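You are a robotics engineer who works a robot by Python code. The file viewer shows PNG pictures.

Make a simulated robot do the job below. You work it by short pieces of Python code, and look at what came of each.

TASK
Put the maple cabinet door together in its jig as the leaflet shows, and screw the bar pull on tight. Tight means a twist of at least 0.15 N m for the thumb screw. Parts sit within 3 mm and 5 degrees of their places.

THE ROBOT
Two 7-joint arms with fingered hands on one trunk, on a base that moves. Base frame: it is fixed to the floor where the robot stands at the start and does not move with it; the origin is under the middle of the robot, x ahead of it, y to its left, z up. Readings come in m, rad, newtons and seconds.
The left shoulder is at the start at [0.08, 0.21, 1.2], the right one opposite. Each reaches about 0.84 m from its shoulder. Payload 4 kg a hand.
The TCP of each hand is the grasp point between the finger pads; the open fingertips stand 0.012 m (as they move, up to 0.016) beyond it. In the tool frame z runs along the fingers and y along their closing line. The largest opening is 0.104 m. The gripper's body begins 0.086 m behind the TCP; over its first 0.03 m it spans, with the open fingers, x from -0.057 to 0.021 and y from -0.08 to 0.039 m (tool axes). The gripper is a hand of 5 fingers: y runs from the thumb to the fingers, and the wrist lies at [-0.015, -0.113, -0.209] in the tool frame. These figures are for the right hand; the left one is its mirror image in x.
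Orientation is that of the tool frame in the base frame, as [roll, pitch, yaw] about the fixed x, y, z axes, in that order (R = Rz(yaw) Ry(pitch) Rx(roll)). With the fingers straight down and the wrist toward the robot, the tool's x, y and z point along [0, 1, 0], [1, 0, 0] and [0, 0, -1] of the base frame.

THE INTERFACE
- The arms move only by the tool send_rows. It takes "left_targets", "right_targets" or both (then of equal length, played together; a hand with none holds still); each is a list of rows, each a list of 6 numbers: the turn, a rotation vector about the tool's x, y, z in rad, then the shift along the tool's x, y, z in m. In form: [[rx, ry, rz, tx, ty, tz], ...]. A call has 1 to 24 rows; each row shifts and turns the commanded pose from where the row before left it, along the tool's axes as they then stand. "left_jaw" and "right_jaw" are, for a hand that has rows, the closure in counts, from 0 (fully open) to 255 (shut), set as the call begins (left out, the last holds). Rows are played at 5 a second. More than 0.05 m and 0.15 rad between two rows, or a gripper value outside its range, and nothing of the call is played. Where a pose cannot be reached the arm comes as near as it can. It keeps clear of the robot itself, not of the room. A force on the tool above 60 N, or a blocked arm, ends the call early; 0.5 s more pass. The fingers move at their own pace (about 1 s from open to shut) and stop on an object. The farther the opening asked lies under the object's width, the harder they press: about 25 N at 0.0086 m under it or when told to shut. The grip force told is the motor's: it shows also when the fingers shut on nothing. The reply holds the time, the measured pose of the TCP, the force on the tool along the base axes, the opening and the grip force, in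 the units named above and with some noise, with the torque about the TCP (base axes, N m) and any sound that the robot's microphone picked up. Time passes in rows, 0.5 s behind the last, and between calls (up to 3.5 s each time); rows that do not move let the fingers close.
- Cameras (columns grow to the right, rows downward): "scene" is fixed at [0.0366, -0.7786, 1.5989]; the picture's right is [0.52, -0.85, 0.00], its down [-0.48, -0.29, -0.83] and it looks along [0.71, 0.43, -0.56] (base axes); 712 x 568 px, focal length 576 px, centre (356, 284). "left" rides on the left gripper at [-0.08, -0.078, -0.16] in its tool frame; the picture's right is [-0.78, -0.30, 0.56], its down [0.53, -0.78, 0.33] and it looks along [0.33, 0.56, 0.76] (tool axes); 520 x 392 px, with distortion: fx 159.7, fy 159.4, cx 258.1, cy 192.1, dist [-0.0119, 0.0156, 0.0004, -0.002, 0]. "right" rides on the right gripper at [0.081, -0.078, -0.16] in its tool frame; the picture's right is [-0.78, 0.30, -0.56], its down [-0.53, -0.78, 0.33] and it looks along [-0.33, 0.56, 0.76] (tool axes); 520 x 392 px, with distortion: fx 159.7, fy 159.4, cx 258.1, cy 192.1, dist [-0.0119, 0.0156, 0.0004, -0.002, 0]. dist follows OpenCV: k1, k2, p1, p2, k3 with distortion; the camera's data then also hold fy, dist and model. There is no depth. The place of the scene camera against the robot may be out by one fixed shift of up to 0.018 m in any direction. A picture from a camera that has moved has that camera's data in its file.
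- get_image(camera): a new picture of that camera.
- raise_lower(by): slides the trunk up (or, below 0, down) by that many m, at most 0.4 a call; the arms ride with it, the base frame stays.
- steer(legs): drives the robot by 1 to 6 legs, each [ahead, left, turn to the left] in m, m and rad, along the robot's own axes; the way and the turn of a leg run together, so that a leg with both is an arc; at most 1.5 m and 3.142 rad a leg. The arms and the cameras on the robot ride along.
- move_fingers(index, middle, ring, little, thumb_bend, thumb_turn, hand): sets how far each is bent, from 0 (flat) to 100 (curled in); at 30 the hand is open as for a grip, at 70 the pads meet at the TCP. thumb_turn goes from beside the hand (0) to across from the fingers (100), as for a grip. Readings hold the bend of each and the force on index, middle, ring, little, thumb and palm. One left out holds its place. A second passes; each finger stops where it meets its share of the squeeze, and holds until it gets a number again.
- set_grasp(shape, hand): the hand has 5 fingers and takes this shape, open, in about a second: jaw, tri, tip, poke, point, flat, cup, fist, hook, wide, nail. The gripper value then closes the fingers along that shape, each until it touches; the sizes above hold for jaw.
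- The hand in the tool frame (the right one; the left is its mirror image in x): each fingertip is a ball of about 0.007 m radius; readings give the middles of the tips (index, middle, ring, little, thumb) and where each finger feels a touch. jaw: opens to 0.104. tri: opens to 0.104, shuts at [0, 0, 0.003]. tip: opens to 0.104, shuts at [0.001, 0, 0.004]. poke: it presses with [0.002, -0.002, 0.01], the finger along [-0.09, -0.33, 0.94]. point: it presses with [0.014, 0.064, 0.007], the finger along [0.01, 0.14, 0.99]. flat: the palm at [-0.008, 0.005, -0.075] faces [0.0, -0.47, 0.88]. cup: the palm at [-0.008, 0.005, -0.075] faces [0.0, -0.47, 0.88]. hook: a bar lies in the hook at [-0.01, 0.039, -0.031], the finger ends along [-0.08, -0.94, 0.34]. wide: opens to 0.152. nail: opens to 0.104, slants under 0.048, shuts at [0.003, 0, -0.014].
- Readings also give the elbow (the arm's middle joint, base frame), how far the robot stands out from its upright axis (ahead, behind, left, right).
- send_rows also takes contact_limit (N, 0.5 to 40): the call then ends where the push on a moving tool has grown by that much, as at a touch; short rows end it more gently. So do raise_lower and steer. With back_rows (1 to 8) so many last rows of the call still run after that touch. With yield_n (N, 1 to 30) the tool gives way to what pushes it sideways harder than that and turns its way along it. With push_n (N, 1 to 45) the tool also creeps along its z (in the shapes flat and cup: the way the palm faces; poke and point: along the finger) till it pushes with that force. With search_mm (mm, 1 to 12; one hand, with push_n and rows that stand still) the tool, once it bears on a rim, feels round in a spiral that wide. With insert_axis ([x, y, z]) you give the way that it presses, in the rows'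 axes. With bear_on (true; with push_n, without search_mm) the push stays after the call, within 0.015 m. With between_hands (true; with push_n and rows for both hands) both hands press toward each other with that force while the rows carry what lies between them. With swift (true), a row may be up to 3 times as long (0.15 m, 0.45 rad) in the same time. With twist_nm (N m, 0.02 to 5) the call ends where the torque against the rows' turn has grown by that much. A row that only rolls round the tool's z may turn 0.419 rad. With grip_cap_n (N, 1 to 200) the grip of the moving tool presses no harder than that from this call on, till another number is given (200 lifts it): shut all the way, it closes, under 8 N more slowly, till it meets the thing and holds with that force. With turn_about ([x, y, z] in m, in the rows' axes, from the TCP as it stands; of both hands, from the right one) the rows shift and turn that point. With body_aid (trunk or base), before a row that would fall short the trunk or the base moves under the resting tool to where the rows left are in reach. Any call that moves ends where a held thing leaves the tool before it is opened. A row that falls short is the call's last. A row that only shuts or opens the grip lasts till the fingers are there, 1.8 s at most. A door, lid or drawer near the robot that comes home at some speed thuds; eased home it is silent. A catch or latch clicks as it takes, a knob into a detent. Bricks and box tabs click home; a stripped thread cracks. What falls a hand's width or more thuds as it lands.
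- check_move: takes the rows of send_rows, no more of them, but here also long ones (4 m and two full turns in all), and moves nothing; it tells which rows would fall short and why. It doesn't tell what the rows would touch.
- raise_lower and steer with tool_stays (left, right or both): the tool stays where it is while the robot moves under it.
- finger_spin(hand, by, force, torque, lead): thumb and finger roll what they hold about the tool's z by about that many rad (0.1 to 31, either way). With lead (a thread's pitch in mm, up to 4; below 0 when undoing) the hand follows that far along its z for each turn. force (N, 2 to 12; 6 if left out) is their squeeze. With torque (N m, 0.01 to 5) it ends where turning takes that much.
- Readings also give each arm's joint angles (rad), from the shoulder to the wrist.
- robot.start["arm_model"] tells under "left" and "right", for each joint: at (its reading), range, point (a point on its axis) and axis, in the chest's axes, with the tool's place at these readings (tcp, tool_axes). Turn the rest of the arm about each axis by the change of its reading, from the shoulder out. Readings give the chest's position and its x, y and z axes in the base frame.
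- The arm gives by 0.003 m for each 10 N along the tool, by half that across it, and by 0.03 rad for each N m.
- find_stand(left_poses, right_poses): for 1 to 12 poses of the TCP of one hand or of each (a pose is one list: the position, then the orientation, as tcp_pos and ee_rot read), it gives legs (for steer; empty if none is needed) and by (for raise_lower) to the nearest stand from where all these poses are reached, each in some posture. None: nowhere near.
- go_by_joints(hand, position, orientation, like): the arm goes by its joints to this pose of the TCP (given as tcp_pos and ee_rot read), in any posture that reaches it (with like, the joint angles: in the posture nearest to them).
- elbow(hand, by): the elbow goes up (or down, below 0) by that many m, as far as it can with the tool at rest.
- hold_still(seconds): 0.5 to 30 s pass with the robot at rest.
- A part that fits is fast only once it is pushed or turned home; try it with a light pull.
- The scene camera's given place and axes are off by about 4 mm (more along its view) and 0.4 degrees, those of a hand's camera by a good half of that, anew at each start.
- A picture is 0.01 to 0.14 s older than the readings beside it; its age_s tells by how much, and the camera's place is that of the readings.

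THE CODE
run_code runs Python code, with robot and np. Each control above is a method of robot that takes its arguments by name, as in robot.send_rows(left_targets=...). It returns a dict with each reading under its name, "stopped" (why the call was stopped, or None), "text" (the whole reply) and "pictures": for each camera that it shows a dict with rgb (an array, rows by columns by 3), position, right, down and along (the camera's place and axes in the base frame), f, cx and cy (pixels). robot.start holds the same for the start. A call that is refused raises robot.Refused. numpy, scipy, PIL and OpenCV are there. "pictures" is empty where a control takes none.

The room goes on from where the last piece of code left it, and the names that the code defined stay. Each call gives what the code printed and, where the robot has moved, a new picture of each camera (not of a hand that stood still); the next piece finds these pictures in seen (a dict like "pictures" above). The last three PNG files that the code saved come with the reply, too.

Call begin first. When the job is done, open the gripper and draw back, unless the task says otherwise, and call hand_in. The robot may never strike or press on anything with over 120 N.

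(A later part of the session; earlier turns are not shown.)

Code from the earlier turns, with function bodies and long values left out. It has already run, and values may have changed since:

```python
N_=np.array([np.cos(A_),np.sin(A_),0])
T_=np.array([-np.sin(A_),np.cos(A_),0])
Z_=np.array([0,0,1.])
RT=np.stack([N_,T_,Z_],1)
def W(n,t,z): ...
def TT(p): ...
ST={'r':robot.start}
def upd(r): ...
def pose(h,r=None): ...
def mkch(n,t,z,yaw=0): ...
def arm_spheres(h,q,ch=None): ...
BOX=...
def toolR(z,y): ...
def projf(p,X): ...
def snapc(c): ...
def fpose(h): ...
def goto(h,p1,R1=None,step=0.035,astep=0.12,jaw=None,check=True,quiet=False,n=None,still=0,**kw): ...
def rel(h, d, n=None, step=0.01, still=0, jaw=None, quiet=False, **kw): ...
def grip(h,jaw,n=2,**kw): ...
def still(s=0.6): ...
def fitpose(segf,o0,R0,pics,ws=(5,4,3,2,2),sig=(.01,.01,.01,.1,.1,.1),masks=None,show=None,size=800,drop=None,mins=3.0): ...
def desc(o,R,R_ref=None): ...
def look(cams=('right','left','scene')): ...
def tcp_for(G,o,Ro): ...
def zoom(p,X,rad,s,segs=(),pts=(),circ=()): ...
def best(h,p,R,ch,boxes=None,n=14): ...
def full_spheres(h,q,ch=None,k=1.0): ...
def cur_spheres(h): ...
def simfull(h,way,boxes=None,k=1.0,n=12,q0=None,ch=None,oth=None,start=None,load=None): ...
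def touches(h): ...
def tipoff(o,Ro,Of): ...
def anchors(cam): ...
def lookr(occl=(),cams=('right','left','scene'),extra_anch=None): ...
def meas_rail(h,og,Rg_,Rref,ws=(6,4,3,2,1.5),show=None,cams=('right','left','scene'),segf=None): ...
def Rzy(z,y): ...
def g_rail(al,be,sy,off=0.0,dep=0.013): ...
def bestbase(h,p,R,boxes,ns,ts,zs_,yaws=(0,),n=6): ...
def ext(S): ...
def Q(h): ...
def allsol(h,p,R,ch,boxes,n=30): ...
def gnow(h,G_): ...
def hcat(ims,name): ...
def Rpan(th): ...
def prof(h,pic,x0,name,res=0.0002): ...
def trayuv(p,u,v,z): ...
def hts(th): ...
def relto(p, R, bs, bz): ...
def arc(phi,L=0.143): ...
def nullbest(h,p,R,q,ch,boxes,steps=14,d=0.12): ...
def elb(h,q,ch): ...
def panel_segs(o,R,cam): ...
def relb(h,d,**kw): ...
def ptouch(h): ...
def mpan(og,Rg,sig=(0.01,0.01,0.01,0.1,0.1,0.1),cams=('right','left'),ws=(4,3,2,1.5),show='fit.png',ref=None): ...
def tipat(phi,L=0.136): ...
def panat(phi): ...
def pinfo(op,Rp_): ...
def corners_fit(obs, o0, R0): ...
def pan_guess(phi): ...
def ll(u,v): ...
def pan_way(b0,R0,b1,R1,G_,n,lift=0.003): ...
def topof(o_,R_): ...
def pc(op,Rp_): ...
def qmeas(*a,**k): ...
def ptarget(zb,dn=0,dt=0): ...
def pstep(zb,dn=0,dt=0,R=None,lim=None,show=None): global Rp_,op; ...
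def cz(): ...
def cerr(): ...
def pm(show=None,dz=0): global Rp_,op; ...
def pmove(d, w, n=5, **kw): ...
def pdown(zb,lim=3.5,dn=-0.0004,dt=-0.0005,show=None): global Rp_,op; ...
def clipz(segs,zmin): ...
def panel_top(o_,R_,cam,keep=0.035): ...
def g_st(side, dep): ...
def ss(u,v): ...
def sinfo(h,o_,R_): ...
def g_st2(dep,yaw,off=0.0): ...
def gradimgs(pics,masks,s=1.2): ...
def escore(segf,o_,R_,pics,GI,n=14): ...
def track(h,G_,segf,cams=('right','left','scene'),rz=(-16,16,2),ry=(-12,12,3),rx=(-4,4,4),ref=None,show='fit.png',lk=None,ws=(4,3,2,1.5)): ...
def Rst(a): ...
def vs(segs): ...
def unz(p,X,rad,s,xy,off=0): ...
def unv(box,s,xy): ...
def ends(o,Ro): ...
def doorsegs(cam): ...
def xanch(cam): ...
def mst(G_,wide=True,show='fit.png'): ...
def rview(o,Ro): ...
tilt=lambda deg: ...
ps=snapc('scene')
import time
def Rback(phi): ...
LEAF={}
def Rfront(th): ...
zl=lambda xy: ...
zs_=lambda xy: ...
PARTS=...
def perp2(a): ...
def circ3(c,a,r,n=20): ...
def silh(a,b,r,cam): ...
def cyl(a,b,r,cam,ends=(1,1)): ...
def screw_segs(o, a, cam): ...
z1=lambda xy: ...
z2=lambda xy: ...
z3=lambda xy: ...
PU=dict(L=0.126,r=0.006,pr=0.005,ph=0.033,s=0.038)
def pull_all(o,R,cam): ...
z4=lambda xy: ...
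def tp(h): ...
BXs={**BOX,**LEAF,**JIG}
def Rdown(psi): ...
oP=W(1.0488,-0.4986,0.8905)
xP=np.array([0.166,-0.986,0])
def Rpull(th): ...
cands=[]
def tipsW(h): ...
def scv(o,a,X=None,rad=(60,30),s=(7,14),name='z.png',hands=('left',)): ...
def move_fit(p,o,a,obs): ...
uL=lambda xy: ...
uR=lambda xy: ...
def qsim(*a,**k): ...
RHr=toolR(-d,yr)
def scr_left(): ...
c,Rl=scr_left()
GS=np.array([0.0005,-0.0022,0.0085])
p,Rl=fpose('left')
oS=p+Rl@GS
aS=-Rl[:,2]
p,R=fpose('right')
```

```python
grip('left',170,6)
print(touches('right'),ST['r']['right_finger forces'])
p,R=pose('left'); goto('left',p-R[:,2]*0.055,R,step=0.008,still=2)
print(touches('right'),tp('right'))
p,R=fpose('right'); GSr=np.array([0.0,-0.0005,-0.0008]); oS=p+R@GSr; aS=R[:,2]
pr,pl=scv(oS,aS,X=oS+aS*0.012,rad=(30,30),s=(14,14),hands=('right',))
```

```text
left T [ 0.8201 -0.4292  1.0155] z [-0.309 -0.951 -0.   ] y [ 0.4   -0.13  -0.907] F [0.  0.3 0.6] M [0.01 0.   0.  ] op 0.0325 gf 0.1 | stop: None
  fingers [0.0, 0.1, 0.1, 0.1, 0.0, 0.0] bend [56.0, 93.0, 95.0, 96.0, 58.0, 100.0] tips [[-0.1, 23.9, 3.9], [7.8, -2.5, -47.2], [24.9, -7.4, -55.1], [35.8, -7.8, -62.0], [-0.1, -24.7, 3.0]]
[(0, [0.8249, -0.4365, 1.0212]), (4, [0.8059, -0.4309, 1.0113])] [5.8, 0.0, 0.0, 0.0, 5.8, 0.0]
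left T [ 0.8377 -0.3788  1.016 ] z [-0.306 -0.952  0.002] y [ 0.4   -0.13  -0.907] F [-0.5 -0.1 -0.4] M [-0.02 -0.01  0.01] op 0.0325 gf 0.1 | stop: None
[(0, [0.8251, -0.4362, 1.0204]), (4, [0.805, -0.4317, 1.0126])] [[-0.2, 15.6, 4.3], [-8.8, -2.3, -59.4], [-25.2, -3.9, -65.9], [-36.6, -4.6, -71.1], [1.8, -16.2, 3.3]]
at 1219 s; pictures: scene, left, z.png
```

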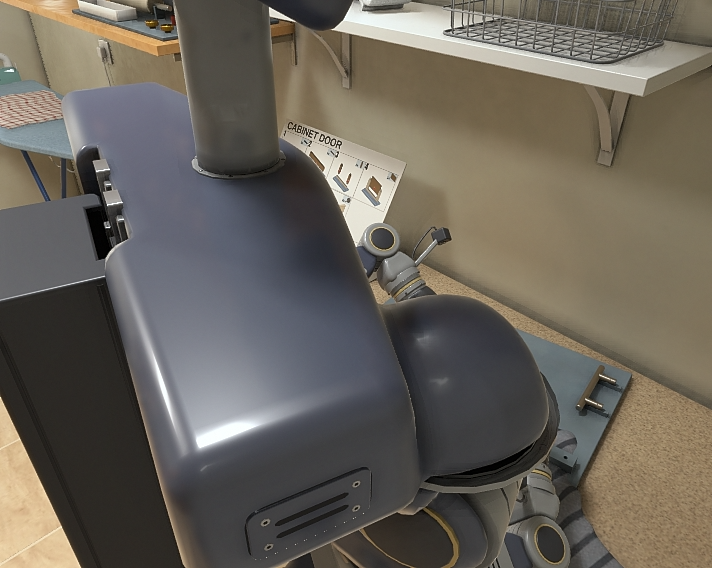

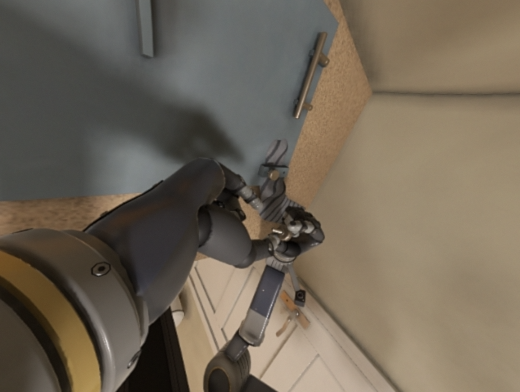

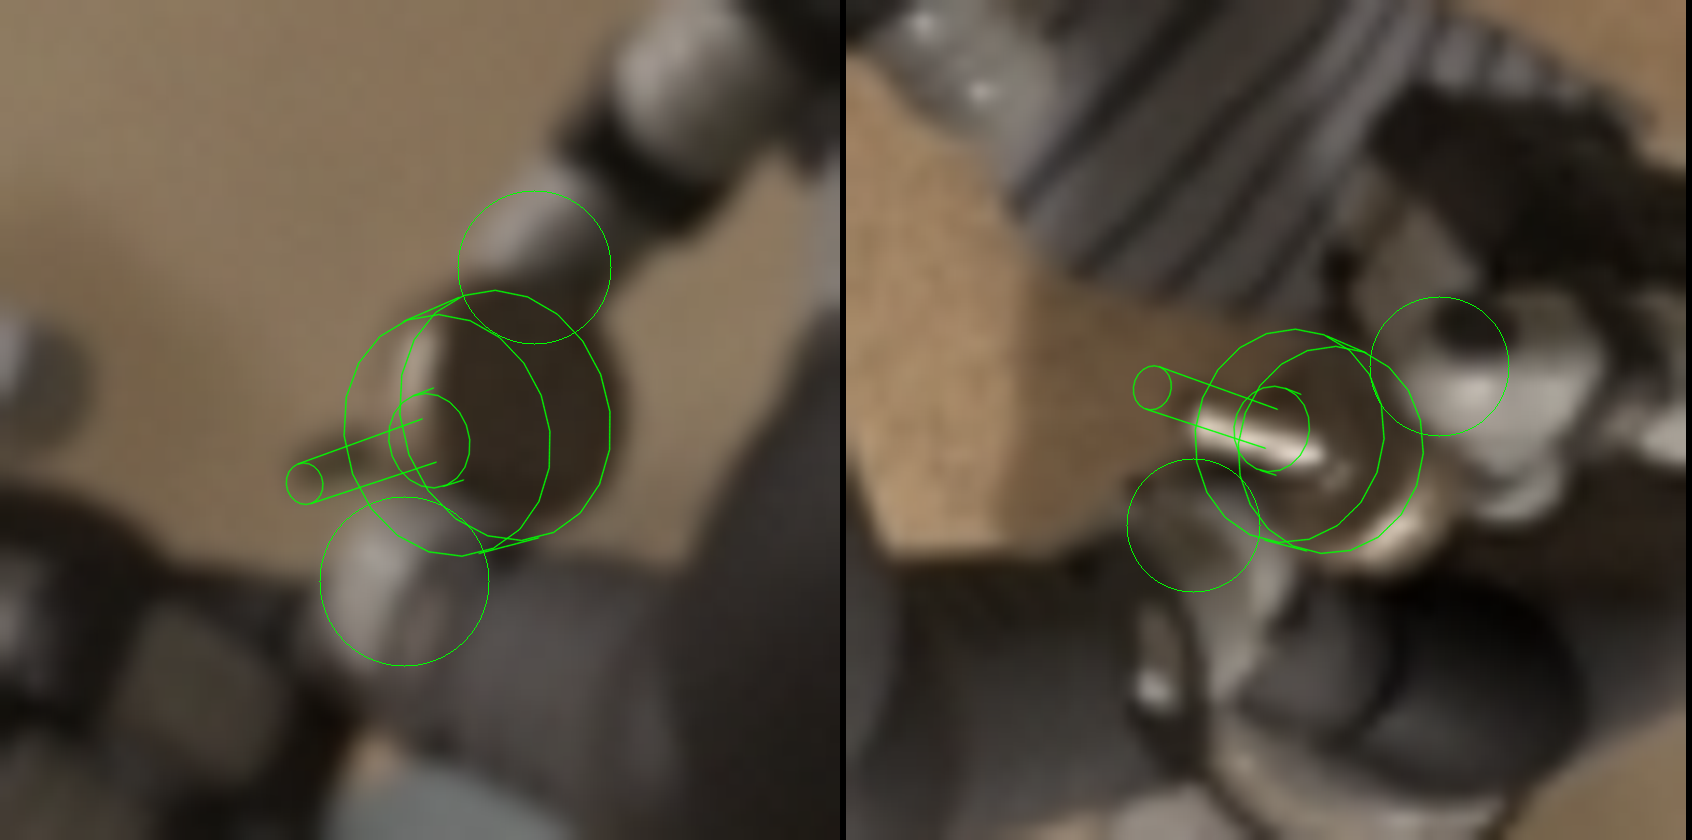

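```python
PARTS['screws']=([0.85,-0.565,0.86],[0.89,-0.478,0.917]); BXp={**BXs,**PARTS}
pO2,RO2=cands[0][0]+W(0.05,-0.02,0.01),cands[0][1]
RP=Rpull(15); pPre=oP+Z_*0.07
pl0,Rl0=pose('left'); pr0,Rr0=pose('right')
wayL=[(W(0.90,-0.36,1.03),Rdown(-90)),(W(1.0,-0.42,1.0),RP)]
qL1,rows=simfull('left',wayL,BXp)
wayR=[(W(0.82,-0.58,1.04),toolR([0.7,0.4,-0.5],[0.6,-0.3,0.6])),(W(0.95,-0.65,1.03),RO2),(pO2,RO2)]
qR,rows=simfull('right',wayR,BXp,oth=full_spheres('left',qL1))
qL2,rows=simfull('left',[(pPre,RP),(oP,RP)],BXs,oth=full_spheres('right',qR),q0=qL1,start=wayL[-1])
```

```text
sim [ 0.81  0.74 -0.9   1.7   1.17 -1.68 -0.79] clear (0.064, 'tray') other 0.019 err 0.0000 jm 0.22
  sim [ 0.63  0.75 -0.78  1.3   1.25 -1.3  -0.95] clear (0.099, 'batt') other 0.019 err 0.0000 jm 0.36
  sim [ 0.91 -0.55 -0.57  2.01  1.29 -0.83 -1.04] clear (0.048, 'table') other 0.104 err 0.0000 jm 0.56
  sim [ 0.75  0.27 -0.88  1.7   0.88 -0.66 -1.37] clear (0.066, 'roomdoor') other 0.112 err 0.0000 jm 0.57
  sim [ 0.45  0.6  -0.92  1.13  1.33 -0.28 -1.62] clear (0.012, 'roomdoor') other 0.101 err 0.0001 jm 0.90
  sim [ 0.33  0.89 -0.74  0.88  1.32 -1.08 -1.08] clear (0.07, 'table') other 0.030 err 0.0002 jm 0.73
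  sim [ 0.27  0.85 -0.71  0.68  1.39 -0.99 -1.29] clear (0.0, 'table') other 0.031 err 0.0001 jm 0.64
at 1219 s; pictures: none, as the robot has not moved
```

```python
pO2=cands[0][0]+W(0.02,0.0,0.015); wayR[2]=(pO2,RO2)
qR,rows=simfull('right',wayR,BXp,oth=full_spheres('left',qL1))
S=arm_spheres('left',qL2); print(np.round(S[:,2]-S[:,3],3))
assert rows[:,0].min()>0.025
for p_,R_ in wayL: goto('left',p_,R_,step=0.025,quiet=True)
upd(robot.set_grasp(shape='tri',hand='left')); grip('left',180,4,grip_cap_n=15)
for p_,R_ in wayR: goto('right',p_,R_,step=0.02,astep=0.09,quiet=True)
goto('left',oP+Z_*0.045,RP,step=0.02,still=2)
print(touches('right'))
xPw=RT@xP/np.linalg.norm(xP); RPu=np.c_[xPw,np.cross(Z_,xPw),Z_]
pr=snapc('right'); pl=snapc('left')
hcat([zoom(pr,oP,45,9,segs=pull_all(oP,RPu,pr['position'])),zoom(pl,oP,55,8,segs=pull_all(oP,RPu,pl['position']))],'z.png')
```

```text
sim [ 0.91 -0.55 -0.57  2.01  1.29 -0.83 -1.04] clear (0.048, 'table') other 0.104 err 0.0000 jm 0.56
  sim [ 0.75  0.27 -0.88  1.7   0.88 -0.66 -1.37] clear (0.066, 'roomdoor') other 0.112 err 0.0000 jm 0.57
  sim [ 0.51  0.48 -0.92  1.29  1.04 -0.33 -1.42] clear (0.03, 'roomdoor') other 0.082 err 0.0002 jm 0.89
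[1.206 1.164 1.122 1.08  1.028 1.039 1.035 1.03  1.026 1.022 1.018 1.007 0.978 0.958 0.941 0.942 0.942 1.003 1.01  1.014]
left T [ 0.9997 -0.4186  1.0009] z [ 0.04  -0.261 -0.964] y [ 0.165 -0.95   0.264] F [ 0.6 -0.7 -0.4] M [ 0.01 -0.03  0.03] op 0.0302 gf 0.0 | stop: None
  fingers [0.1, 0.1, 0.0, 0.1, 0.0, 0.0] bend [58.0, 58.0, 95.0, 96.0, 59.0, 100.0] tips [[-8.7, 22.5, 4.3], [9.0, 22.6, 4.0], [24.9, -7.4, -55.1], [35.8, -7.8, -62.0], [0.0, -22.9, 3.6]]
left T [ 1.0489 -0.4989  0.9354] z [ 0.042 -0.254 -0.966] y [ 0.163 -0.952  0.258] F [0.3 0.6 0.2] M [-0.02 -0.06  0.01] op 0.0302 gf 0.0 | stop: None
[(0, [1.0347, -0.6211, 0.9726]), (4, [1.0218, -0.6369, 0.9625])]
at 1239 s; pictures: scene, right, left, z.png
```

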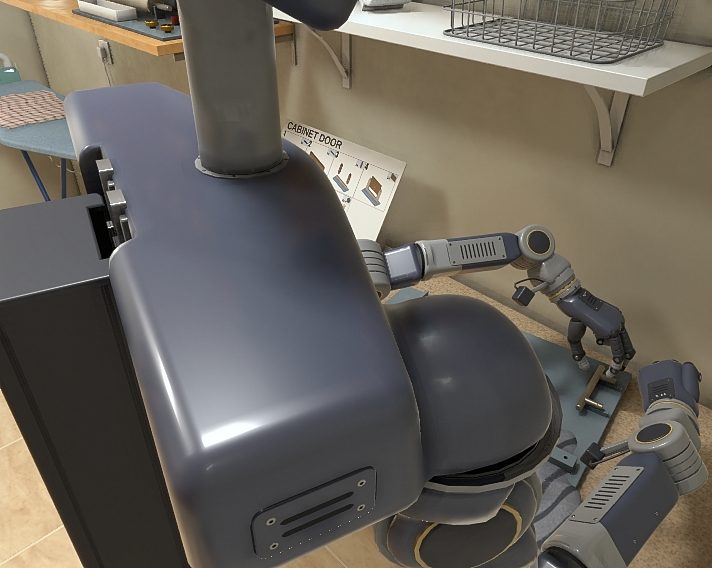

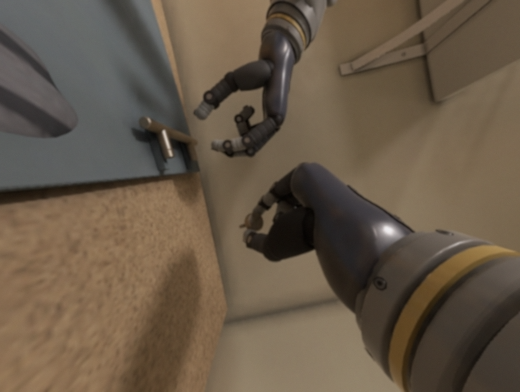

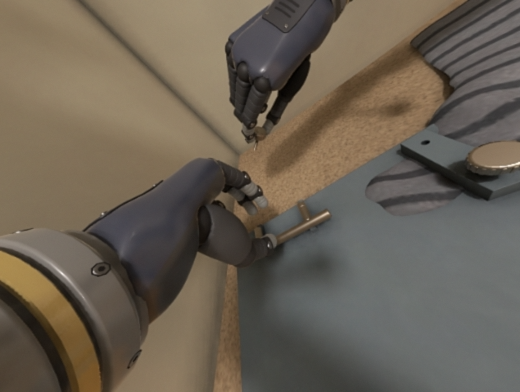

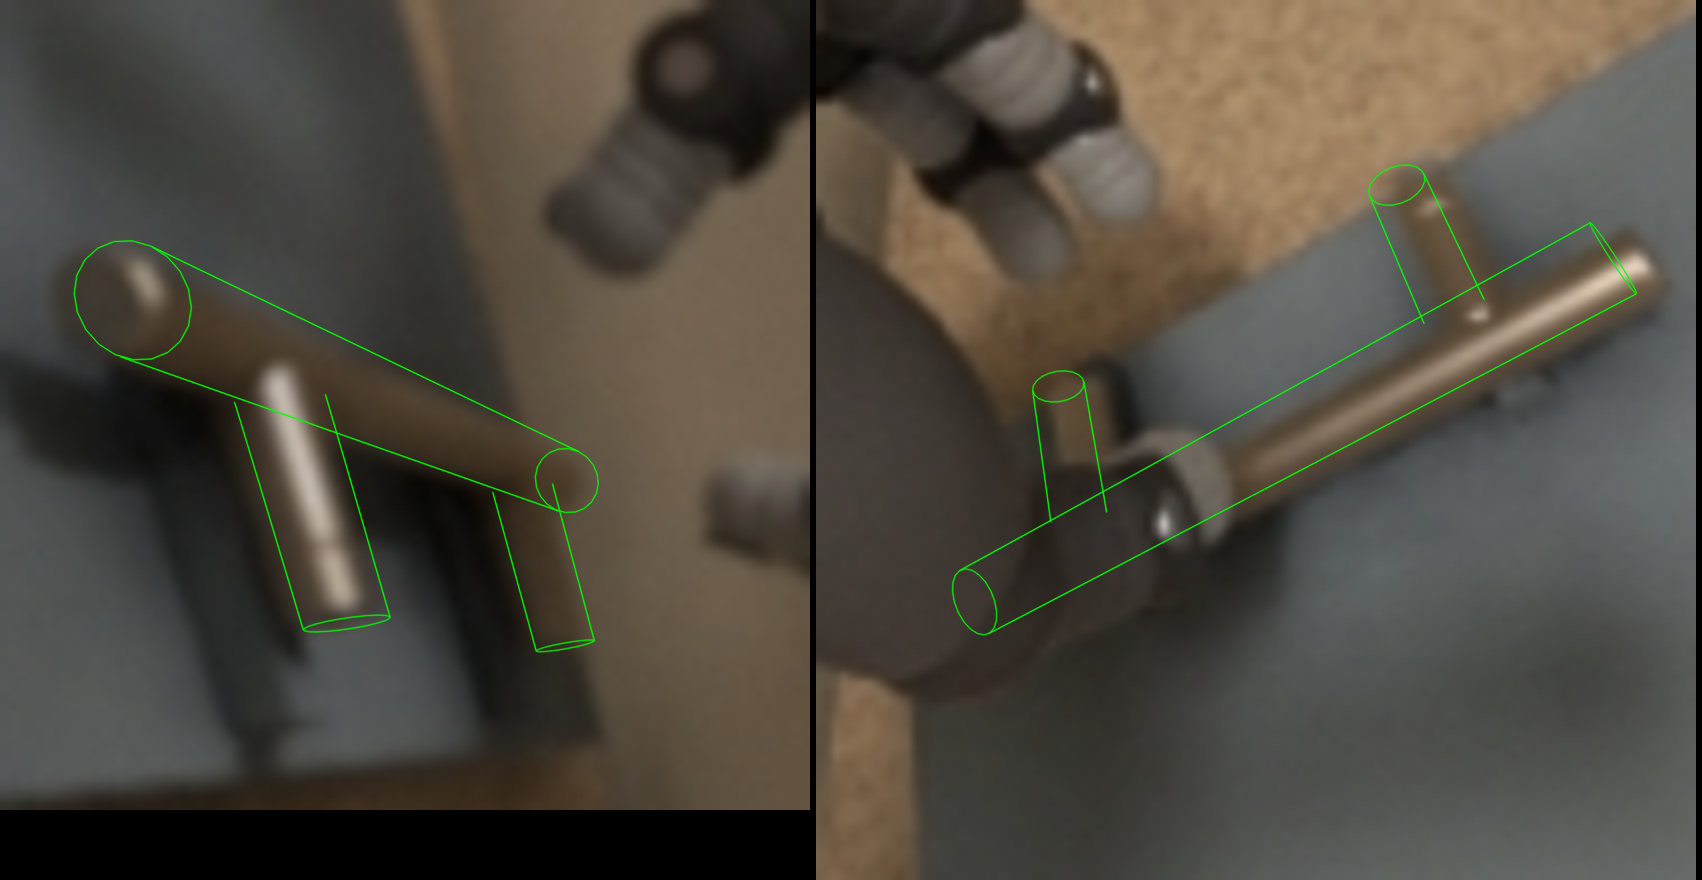

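```python
def pull_segs(o,R,cam):
    S=[]
    for a,b in ((-0.058,-0.046),(-0.03,0.03),(0.046,0.058)): S+=silh(o+R[:,1]*a,o+R[:,1]*b,PU['r'],cam)
    for s in(1,-1): S+=silh(o+R[:,1]*s*PU['s']+R[:,0]*0.010,o+R[:,1]*s*PU['s']+R[:,0]*(PU['ph']-0.001),PU['pr'],cam)
    return S
pics,masks=look()
p2={'right':pics['right'],'scene':ps}; m2={'right':masks['right'],'scene':np.ones_like(masks['scene'])}
oP2,RP2=fitpose(pull_segs,oP-Z_*0.0015,RPu,p2,masks=m2,ws=(3,2,1.5),sig=(.003,.003,.003,.03,.03,.03),show='fit.png'); desc(oP2,RP2,RPu)
```

```text
x [-0.0014 -0.0003 -0.0004 -0.002  -0.0191 -0.0001] 
sd [0.0014 0.0005 0.0007 0.0235 0.0084 0.0102] {'right': (34, 0.17), 'scene': (26, 0.4)}
at [ 1.0474 -0.4989  0.8886] rot(deg, n t z) [-0.11 -1.09 -0.01]
at 1239 s; pictures: fit.png
```

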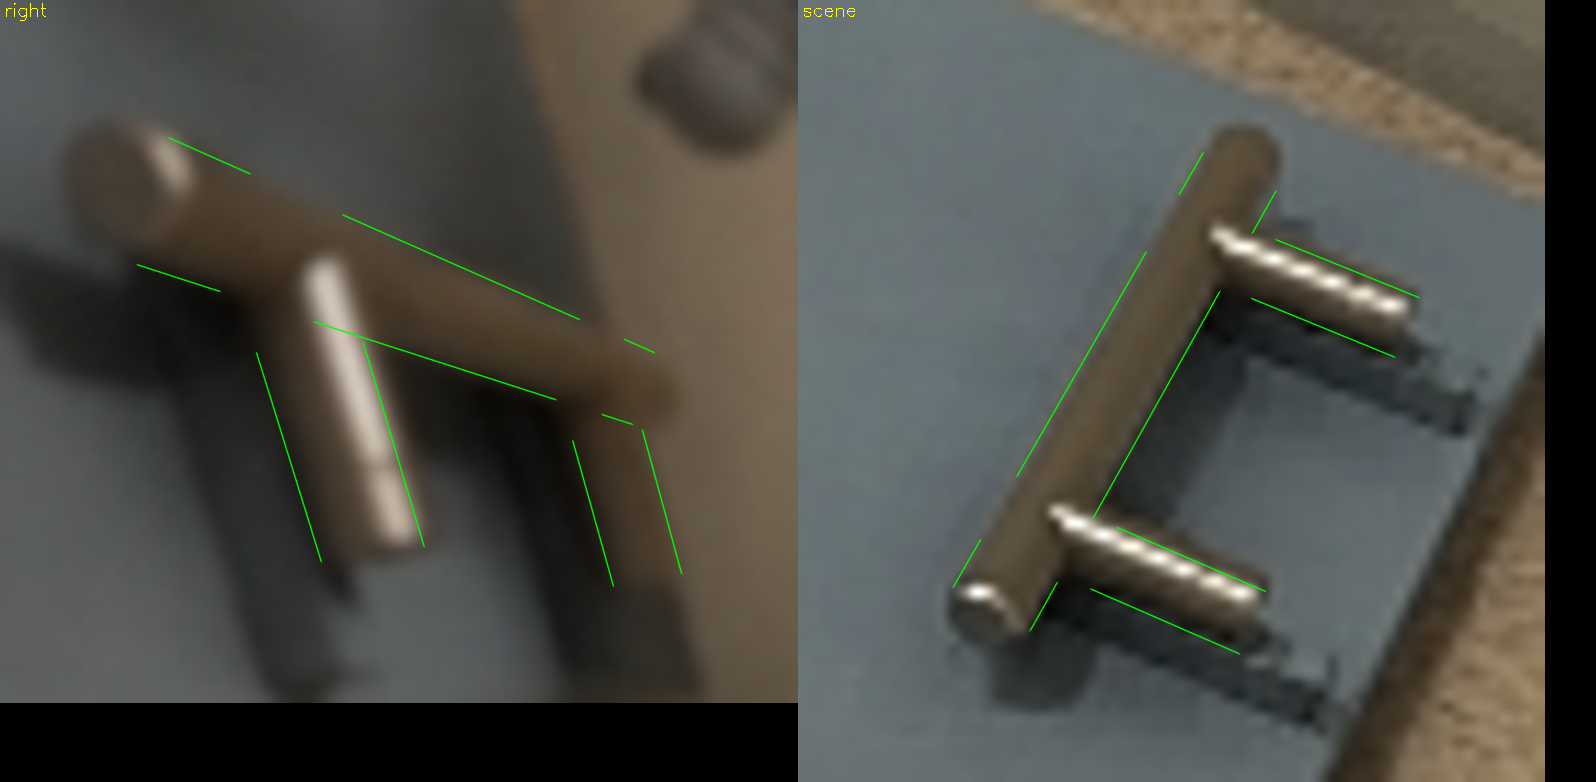

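```python
RP=Rpull(20); oPl=W(1.0485,-0.4965,0.889)
grip('left',188,3,quiet=True) if False else grip('left',188,3)
pG=oPl-RP[:,2]*0.0035
goto('left',pG+Z_*0.03,RP,step=0.01,quiet=True)
goto('left',pG,RP,step=0.004,still=3,contact_limit=2)
print(touches('left'),[TT(x) for x in tipsW('left')])
PU.update(pr=0.0055)
def puv(o,R,rad=(45,55),s=(9,8),X=None,name='z.png'):
    pr=snapc('right'); pl=snapc('left'); X=o if X is None else X
    cs=[(tipsW('left')[i],0.007) for i in (0,1,4)]
    hcat([zoom(p,X,rd,s_,segs=pull_all(o,R,p['position']),circ=cs) for p,rd,s_ in ((pr,rad[0],s[0]),(pl,rad[1],s[1]))],name); return pr,pl
pr,pl=puv(oP2,RP2)
```

```text
left T [ 1.049  -0.499   0.9352] z [ 0.042 -0.254 -0.966] y [ 0.163 -0.952  0.258] F [-0.2 -0.8  0.4] M [ 0.   -0.01 -0.05] op 0.0282 gf 0.0 | stop: None
  fingers [0.1, 0.0, 0.1, 0.0, 0.1, 0.1] bend [59.0, 60.0, 95.0, 96.0, 59.0, 100.0] tips [[-8.8, 21.2, 3.9], [8.5, 20.8, 3.3], [24.9, -7.4, -55.1], [35.8, -7.8, -62.0], [0.3, -20.7, 2.5]]
left T [ 1.0468 -0.4956  0.8939] z [ 0.059 -0.335 -0.941] y [ 0.157 -0.927  0.34 ] F [ 0.  -0.1  0. ] M [ 0.    0.02 -0.02] op 0.0285 gf 0.0 | stop: None
[] [array([ 1.0421, -0.5184,  0.8972]), array([ 1.059 , -0.5149,  0.8977]), array([ 1.0673, -0.4665,  0.943 ]), array([ 1.0785, -0.4617,  0.9496]), array([ 1.0444, -0.4775,  0.8843])]
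at 1243 s; pictures: scene, left, z.png
```

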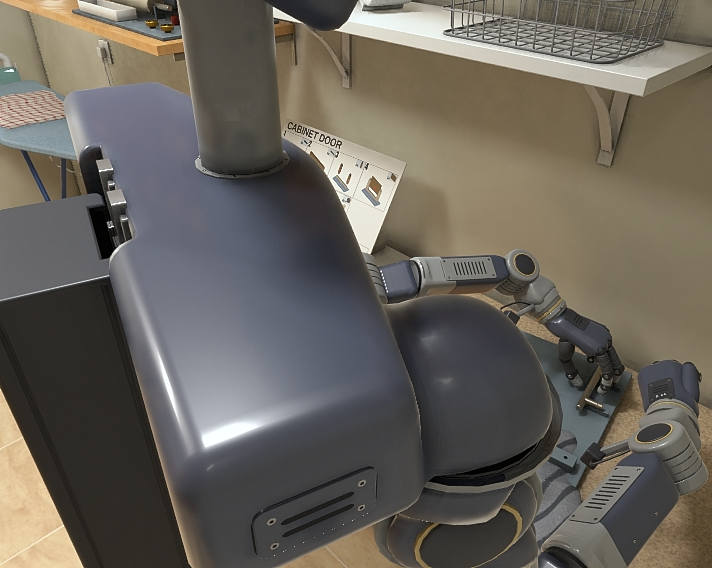

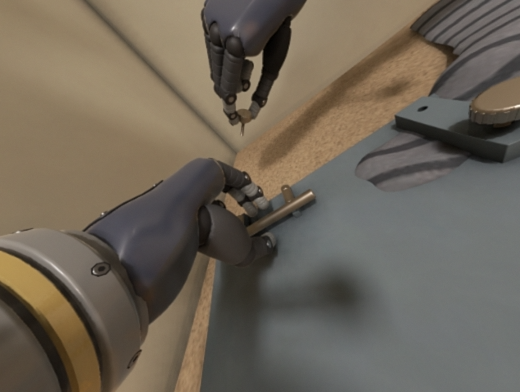

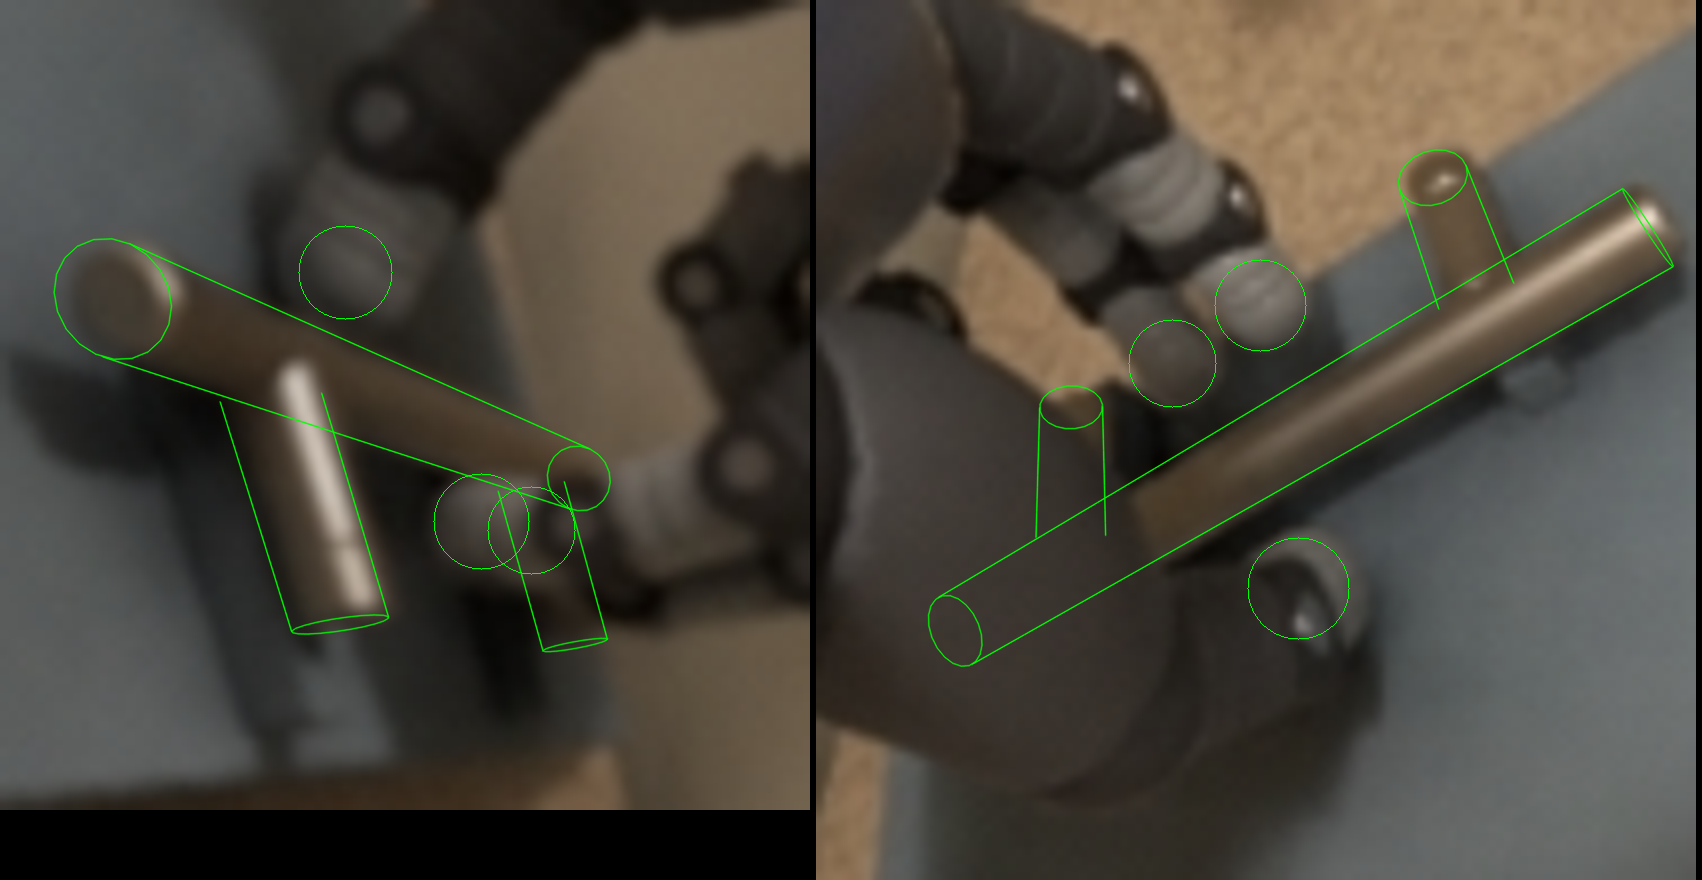

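```python
rel('left',[0.0005,-0.0005,-0.002],step=0.001,still=2,contact_limit=1.5)
grip('left',255,8,grip_cap_n=14)
p,R=fpose('left'); print(touches('left'),[np.round(R.T@(W(*x[1])-p)*1000,1) for x in touches('left')])
pr,pl=puv(oP2,RP2)
```

```text
left T [ 1.0475 -0.4974  0.8919] z [ 0.056 -0.335 -0.941] y [ 0.156 -0.927  0.34 ] F [0.3 0.1 0.2] M [ 0.02 -0.   -0.01] op 0.0285 gf 0.2 | stop: None
  > left_mean force (n t z) [-0.1   0.22  0.9 ]
  > right_mean force (n t z) [-0.09 -0.02 -0.66]
left T [ 1.0477 -0.4973  0.8918] z [ 0.053 -0.34  -0.939] y [ 0.152 -0.926  0.344] F [-0.1 -0.5  0.2] M [-0.01 -0.    0.  ] op 0.0075 gf 14.5 | stop: None
  fingers [6.4, 5.8, 0.1, 0.1, 12.6, 0.0] bend [68.0, 68.0, 100.0, 100.0, 67.0, 100.0] tips [[-8.0, 10.0, 4.6], [8.8, 10.2, 4.0], [25.1, -4.8, -65.7], [37.0, -5.8, -70.5], [-0.1, -11.2, 2.0]]
[(0, [1.0419, -0.5044, 0.8905]), (1, [1.0571, -0.5017, 0.8901]), (4, [1.047, -0.4919, 0.8878])] [array([-7.4,  5.6,  3.2]), array([8.1, 5.2, 3.4]), array([-0.3, -6.2,  1.7])]
at 1247 s; pictures: scene, left, z.png
```

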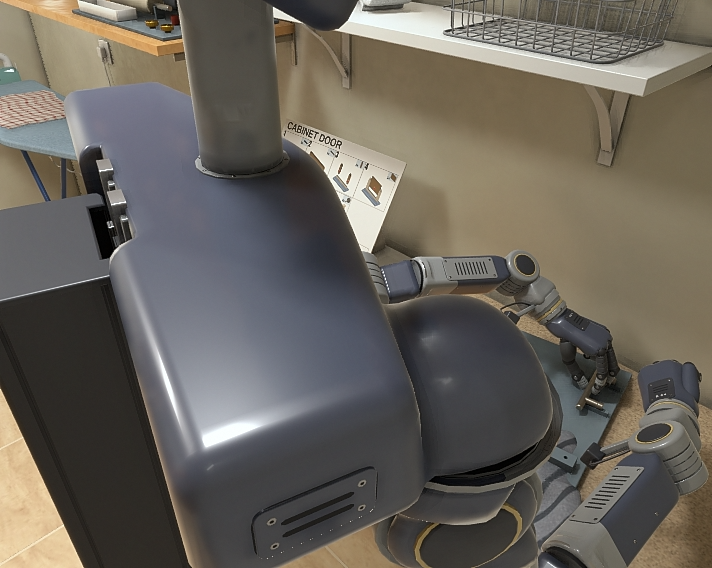

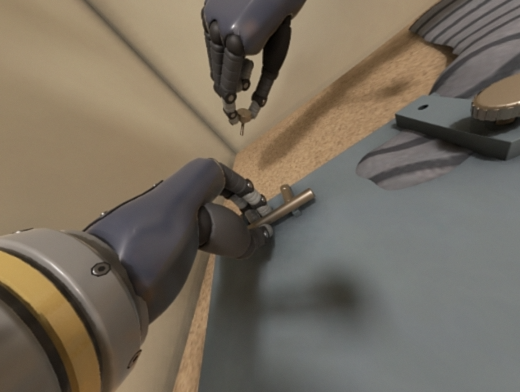

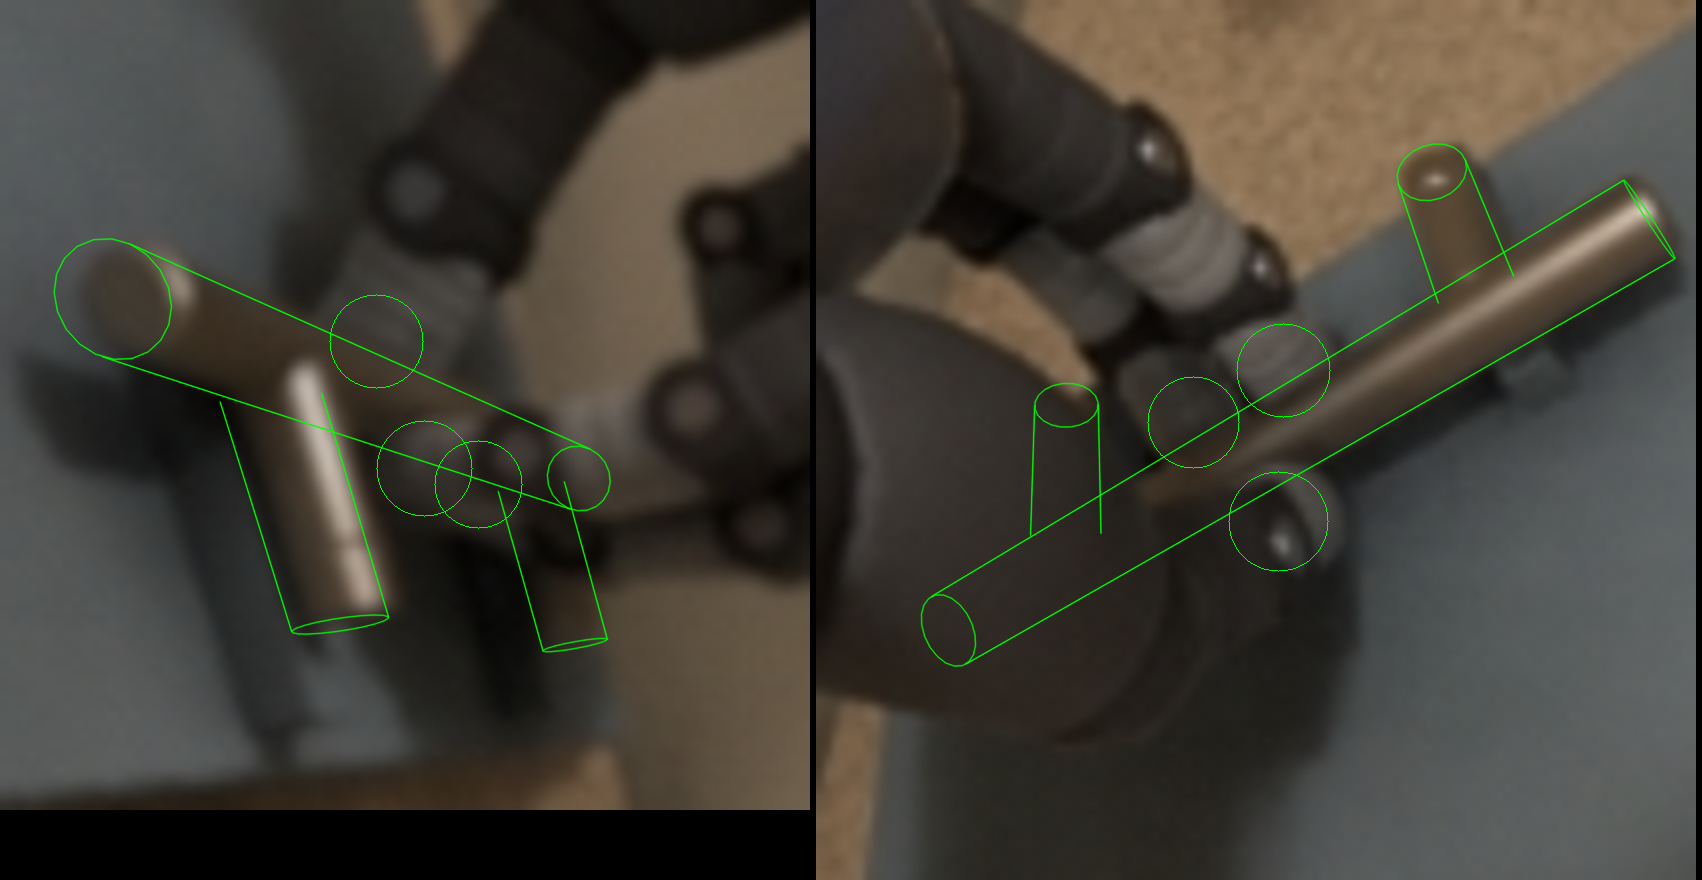

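```python
p,R=fpose('left'); GP=(np.array([0.0005,-0.0005,0.0027]),R.T@RP2)
rel('left',[0,0,0.055],step=0.006,still=4)
p,R=fpose('left'); print([np.round(R.T@(W(*x[1])-p)*1000,1) for x in touches('left')],tp('left'))
o,Ro=gnow('left',GP); pr,pl=puv(o,Ro)
```

```text
left T [ 1.0475 -0.4962  0.9482] z [ 0.054 -0.34  -0.939] y [ 0.151 -0.927  0.344] F [ 0.6  0.1 -2.1] M [0.02 0.03 0.  ] op 0.0069 gf 13.6 | stop: None
  > left_mean force (n t z) [-0.12  0.05 -1.01]
[array([-8.5,  4.8,  3.7]), array([8.5, 5.5, 4.1]), array([-0.6, -5.6,  3.1])] [[-8.0, 10.0, 4.6], [8.8, 10.2, 4.0], [25.1, -4.8, -65.7], [37.0, -5.8, -70.5], [-0.1, -11.2, 2.0]]
at 1250 s; pictures: scene, left, z.png
```

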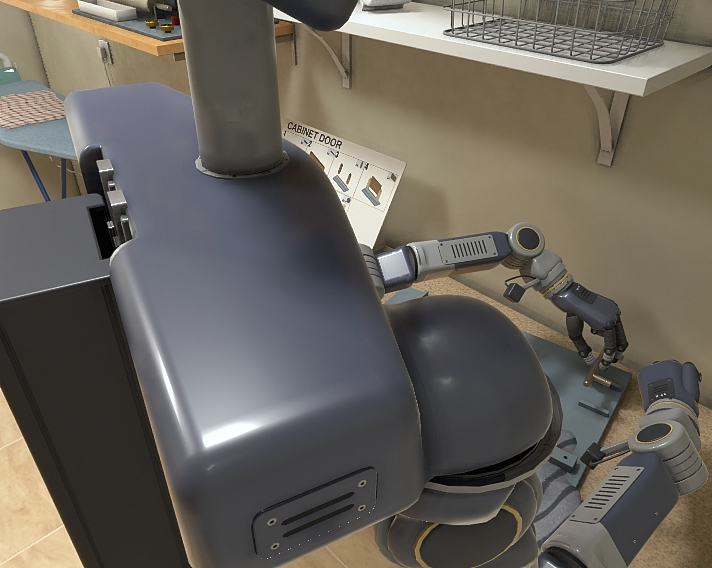

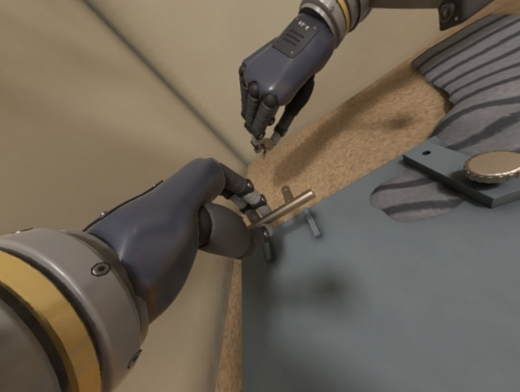

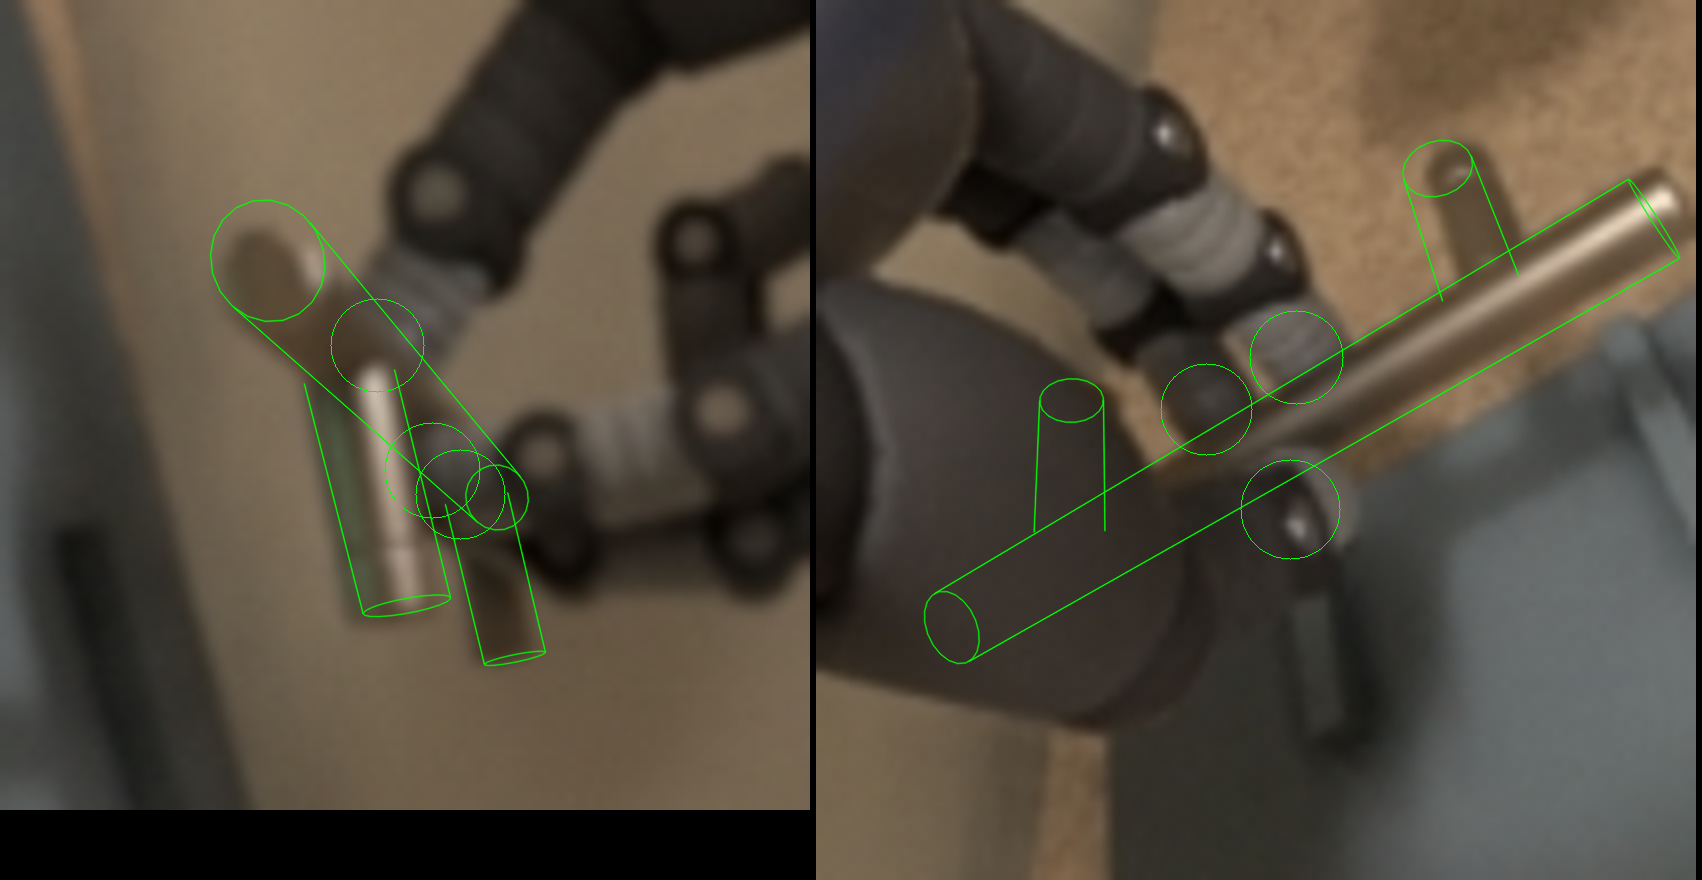

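```python
pr=snapc('right'); C=pr['position']; print(TT(C), RT.T@pr['along'],RT.T@pr['right'],RT.T@pr['down'])
res=[]
oth=cur_spheres('right')
for azd in (-100,-115,-130,-145):
  for dist in (0.075,0.09):
    for off in (-25,0,25):
      for dz in (0,0.02):
        a=np.radians(azd); xw=RT@np.array([np.cos(a),np.sin(a),0]); Ro_=np.c_[xw,np.cross(Z_,xw),Z_]
        b=np.radians(azd+off); o_=C-(RT@np.array([np.cos(b),np.sin(b),0]))*dist-xw*0.033+Z_*dz
        E=np.array([o_+xw*0.033+Ro_[:,1]*s*0.045 for s in(1,-1)]); uv=projf(pr,E)
        if ((E-C)@pr['along']).min()<0.02 or uv.min()<8 or uv[:,0].max()>300 or uv[:,1].max()>380: continue
        p_,R_=tcp_for(GP,o_,Ro_)
        q,rows=qsim('left',[(p_,R_)],BXp,n=4)
        res.append((azd,dist,off,dz,np.round(uv).tolist(),rows[-1].round(3),np.round(TT(o_),3),p_,R_))
for r_ in res: print(r_[:7])
```

```text
[ 0.8355 -0.5977  0.9815] [ 0.9999  0.005  -0.0109] [ 0.0116 -0.2063  0.9784] [ 0.0026 -0.9785 -0.2064]
(-145, 0.075, -25, 0, [[268.0, 230.0], [225.0, 31.0]], array([ 0.034, -0.026,  0.018,  0.   ]), array([ 0.936, -0.566,  0.982]))
(-145, 0.075, -25, 0.02, [[299.0, 223.0], [291.0, 16.0]], array([ 0.039, -0.025,  0.014,  0.   ]), array([ 0.936, -0.566,  1.002]))
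(-145, 0.09, -25, 0, [[266.0, 221.0], [232.0, 63.0]], array([ 0.035, -0.026,  0.027,  0.   ]), array([ 0.951, -0.563,  0.982]))
(-145, 0.09, -25, 0.02, [[293.0, 216.0], [282.0, 52.0]], array([ 0.039, -0.027,  0.024,  0.   ]), array([ 0.951, -0.563,  1.002]))
at 1250 s; pictures: none, as the robot has not moved
```

```python
HZ=1.1165; HT=(0.3111-0.038,0.3111+0.038)
RPf=np.c_[N_,T_,Z_]; OPf=W(0.7667-0.033,0.3111,HZ)
pLf,RLf=tcp_for(GP,OPf,RPf); print(TT(pLf),np.round(RT.T@RLf,2))
t0=time.time(); out=[]
for bn in (0.42,0.47):
  for bt in (-0.16,-0.08,0.0):
    for yw in (0.8,1.0,1.2,1.4):
      for bz in (1.3,1.38,1.45):
        ch=mkch(bn,bt,bz,yw)
        bl=best('left',pLf,RLf,ch,{**BOX,**LEAF},n=5)
        if bl is None or bl[1]<0.25: continue
        b1=best('right',W(0.835,HT[1],HZ),Rback(40),ch,BXs,n=5); b2=best('right',W(0.80,HT[0],HZ),Rback(40),ch,{**BOX,**LEAF},n=5)
        if b1 is None or b2 is None: continue
        bs=[best('right',W(0.8665,-0.4954,0.914),Rdown(psi),ch,BXs,n=4) for psi in (0,-45,-90)]
        out.append((min(bl[1],b1[1],b2[1]),bn,bt,yw,bz,bl[1],b1[1],b1[2],b2[1],[None if b is None else b[1] for b in bs]))
print(time.time()-t0); out.sort(key=lambda a:-a[0])
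for r_ in out[:25]: print(r_)
```

```text
[0.7333 0.3107 1.1192] [[ 0.    0.94  0.34]
 [ 1.    0.   -0.02]
 [-0.02  0.34 -0.94]]
26.134753942489624
(0.44, 0.47, -0.16, 1.4, 1.38, 0.81, 0.46, (0.027, 'leaf13'), 0.44, [0.07, 0.05, 0.05])
(0.44, 0.47, -0.08, 1.2, 1.45, 0.5, 0.5, (0.027, 'leaf13'), 0.44, [0.05, 0.14, 0.06])
(0.43, 0.47, -0.16, 1.2, 1.3, 0.46, 0.49, (0.027, 'leaf13'), 0.43, [0.08, 0.05, 0.04])
(0.42, 0.47, -0.16, 1.4, 1.3, 0.58, 0.42, (0.027, 'leaf13'), 0.45, [0.07, 0.04, 0.03])
(0.39, 0.47, -0.08, 1.2, 1.38, 0.39, 0.46, (0.027, 'leaf13'), 0.5, [0.06, 0.07, 0.06])
(0.38, 0.47, -0.08, 1.0, 1.38, 0.38, 0.43, (0.027, 'leaf13'), 0.49, [0.08, 0.2, 0.03])
(0.37, 0.47, -0.08, 1.2, 1.3, 0.37, 0.41, (0.027, 'leaf13'), 0.42, [0.08, 0.08, 0.08])
(0.35, 0.47, -0.16, 1.2, 1.38, 0.73, 0.35, (0.027, 'leaf13'), 0.49, [0.1, 0.04, None])
(0.35, 0.47, -0.08, 1.4, 1.45, 0.61, 0.43, (0.027, 'leaf13'), 0.35, [0.07, 0.07, 0.06])
(0.34, 0.42, -0.16, 1.4, 1.3, 0.56, 0.34, (0.027, 'leaf13'), 0.39, [0.06, 0.09, 0.07])
(0.33, 0.42, -0.08, 1.2, 1.38, 0.37, 0.38, (0.027, 'leaf13'), 0.33, [0.09, 0.23, 0.1])
(0.33, 0.47, -0.16, 1.4, 1.45, 0.7, 0.33, (0.027, 'leaf13'), 0.48, [0.04, 0.03, 0.03])
(0.31, 0.47, -0.08, 1.4, 1.38, 0.53, 0.39, (0.027, 'leaf13'), 0.31, [0.03, 0.06, 0.07])
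(0.29, 0.42, -0.08, 1.2, 1.3, 0.29, 0.35, (0.027, 'leaf13'), 0.4, [0.09, 0.17, 0.09])
(0.29, 0.42, -0.08, 1.4, 1.3, 0.3, 0.32, (0.027, 'leaf13'), 0.29, [0.08, 0.04, 0.04])
(0.29, 0.47, 0.0, 1.0, 1.45, 0.29, 0.47, (0.027, 'leaf13'), 0.42, [0.17, 0.09, 0.1])
(0.28, 0.42, -0.08, 1.0, 1.3, 0.28, 0.37, (0.027, 'leaf13'), 0.43, [0.12, 0.17, 0.09])
(0.28, 0.42, -0.08, 1.4, 1.45, 0.67, 0.34, (0.027, 'leaf13'), 0.28, [0.08, 0.11, 0.13])
(0.28, 0.47, -0.08, 1.0, 1.3, 0.28, 0.38, (0.027, 'leaf13'), 0.49, [0.11, 0.13, 0.06])
(0.28, 0.47, -0.08, 1.4, 1.3, 0.29, 0.44, (0.027, 'leaf13'), 0.28, [0.05, 0.06, 0.11])
(0.28, 0.47, 0.0, 1.2, 1.45, 0.33, 0.39, (0.027, 'leaf13'), 0.28, [None, 0.1, 0.13])
(0.27, 0.42, -0.16, 1.4, 1.38, 0.8, 0.27, (0.027, 'leaf13'), 0.37, [0.05, 0.07, 0.04])
(0.27, 0.47, 0.0, 1.2, 1.38, 0.27, 0.34, (0.027, 'leaf13'), 0.3, [0.08, 0.13, 0.07])
(0.26, 0.47, 0.0, 1.0, 1.38, 0.26, 0.45, (0.027, 'leaf13'), 0.38, [0.11, 0.11, 0.07])
(0.25, 0.42, -0.08, 1.4, 1.38, 0.54, 0.3, (0.027, 'leaf13'), 0.25, [0.12, 0.12, 0.09])
at 1250 s; pictures: none, as the robot has not moved
```

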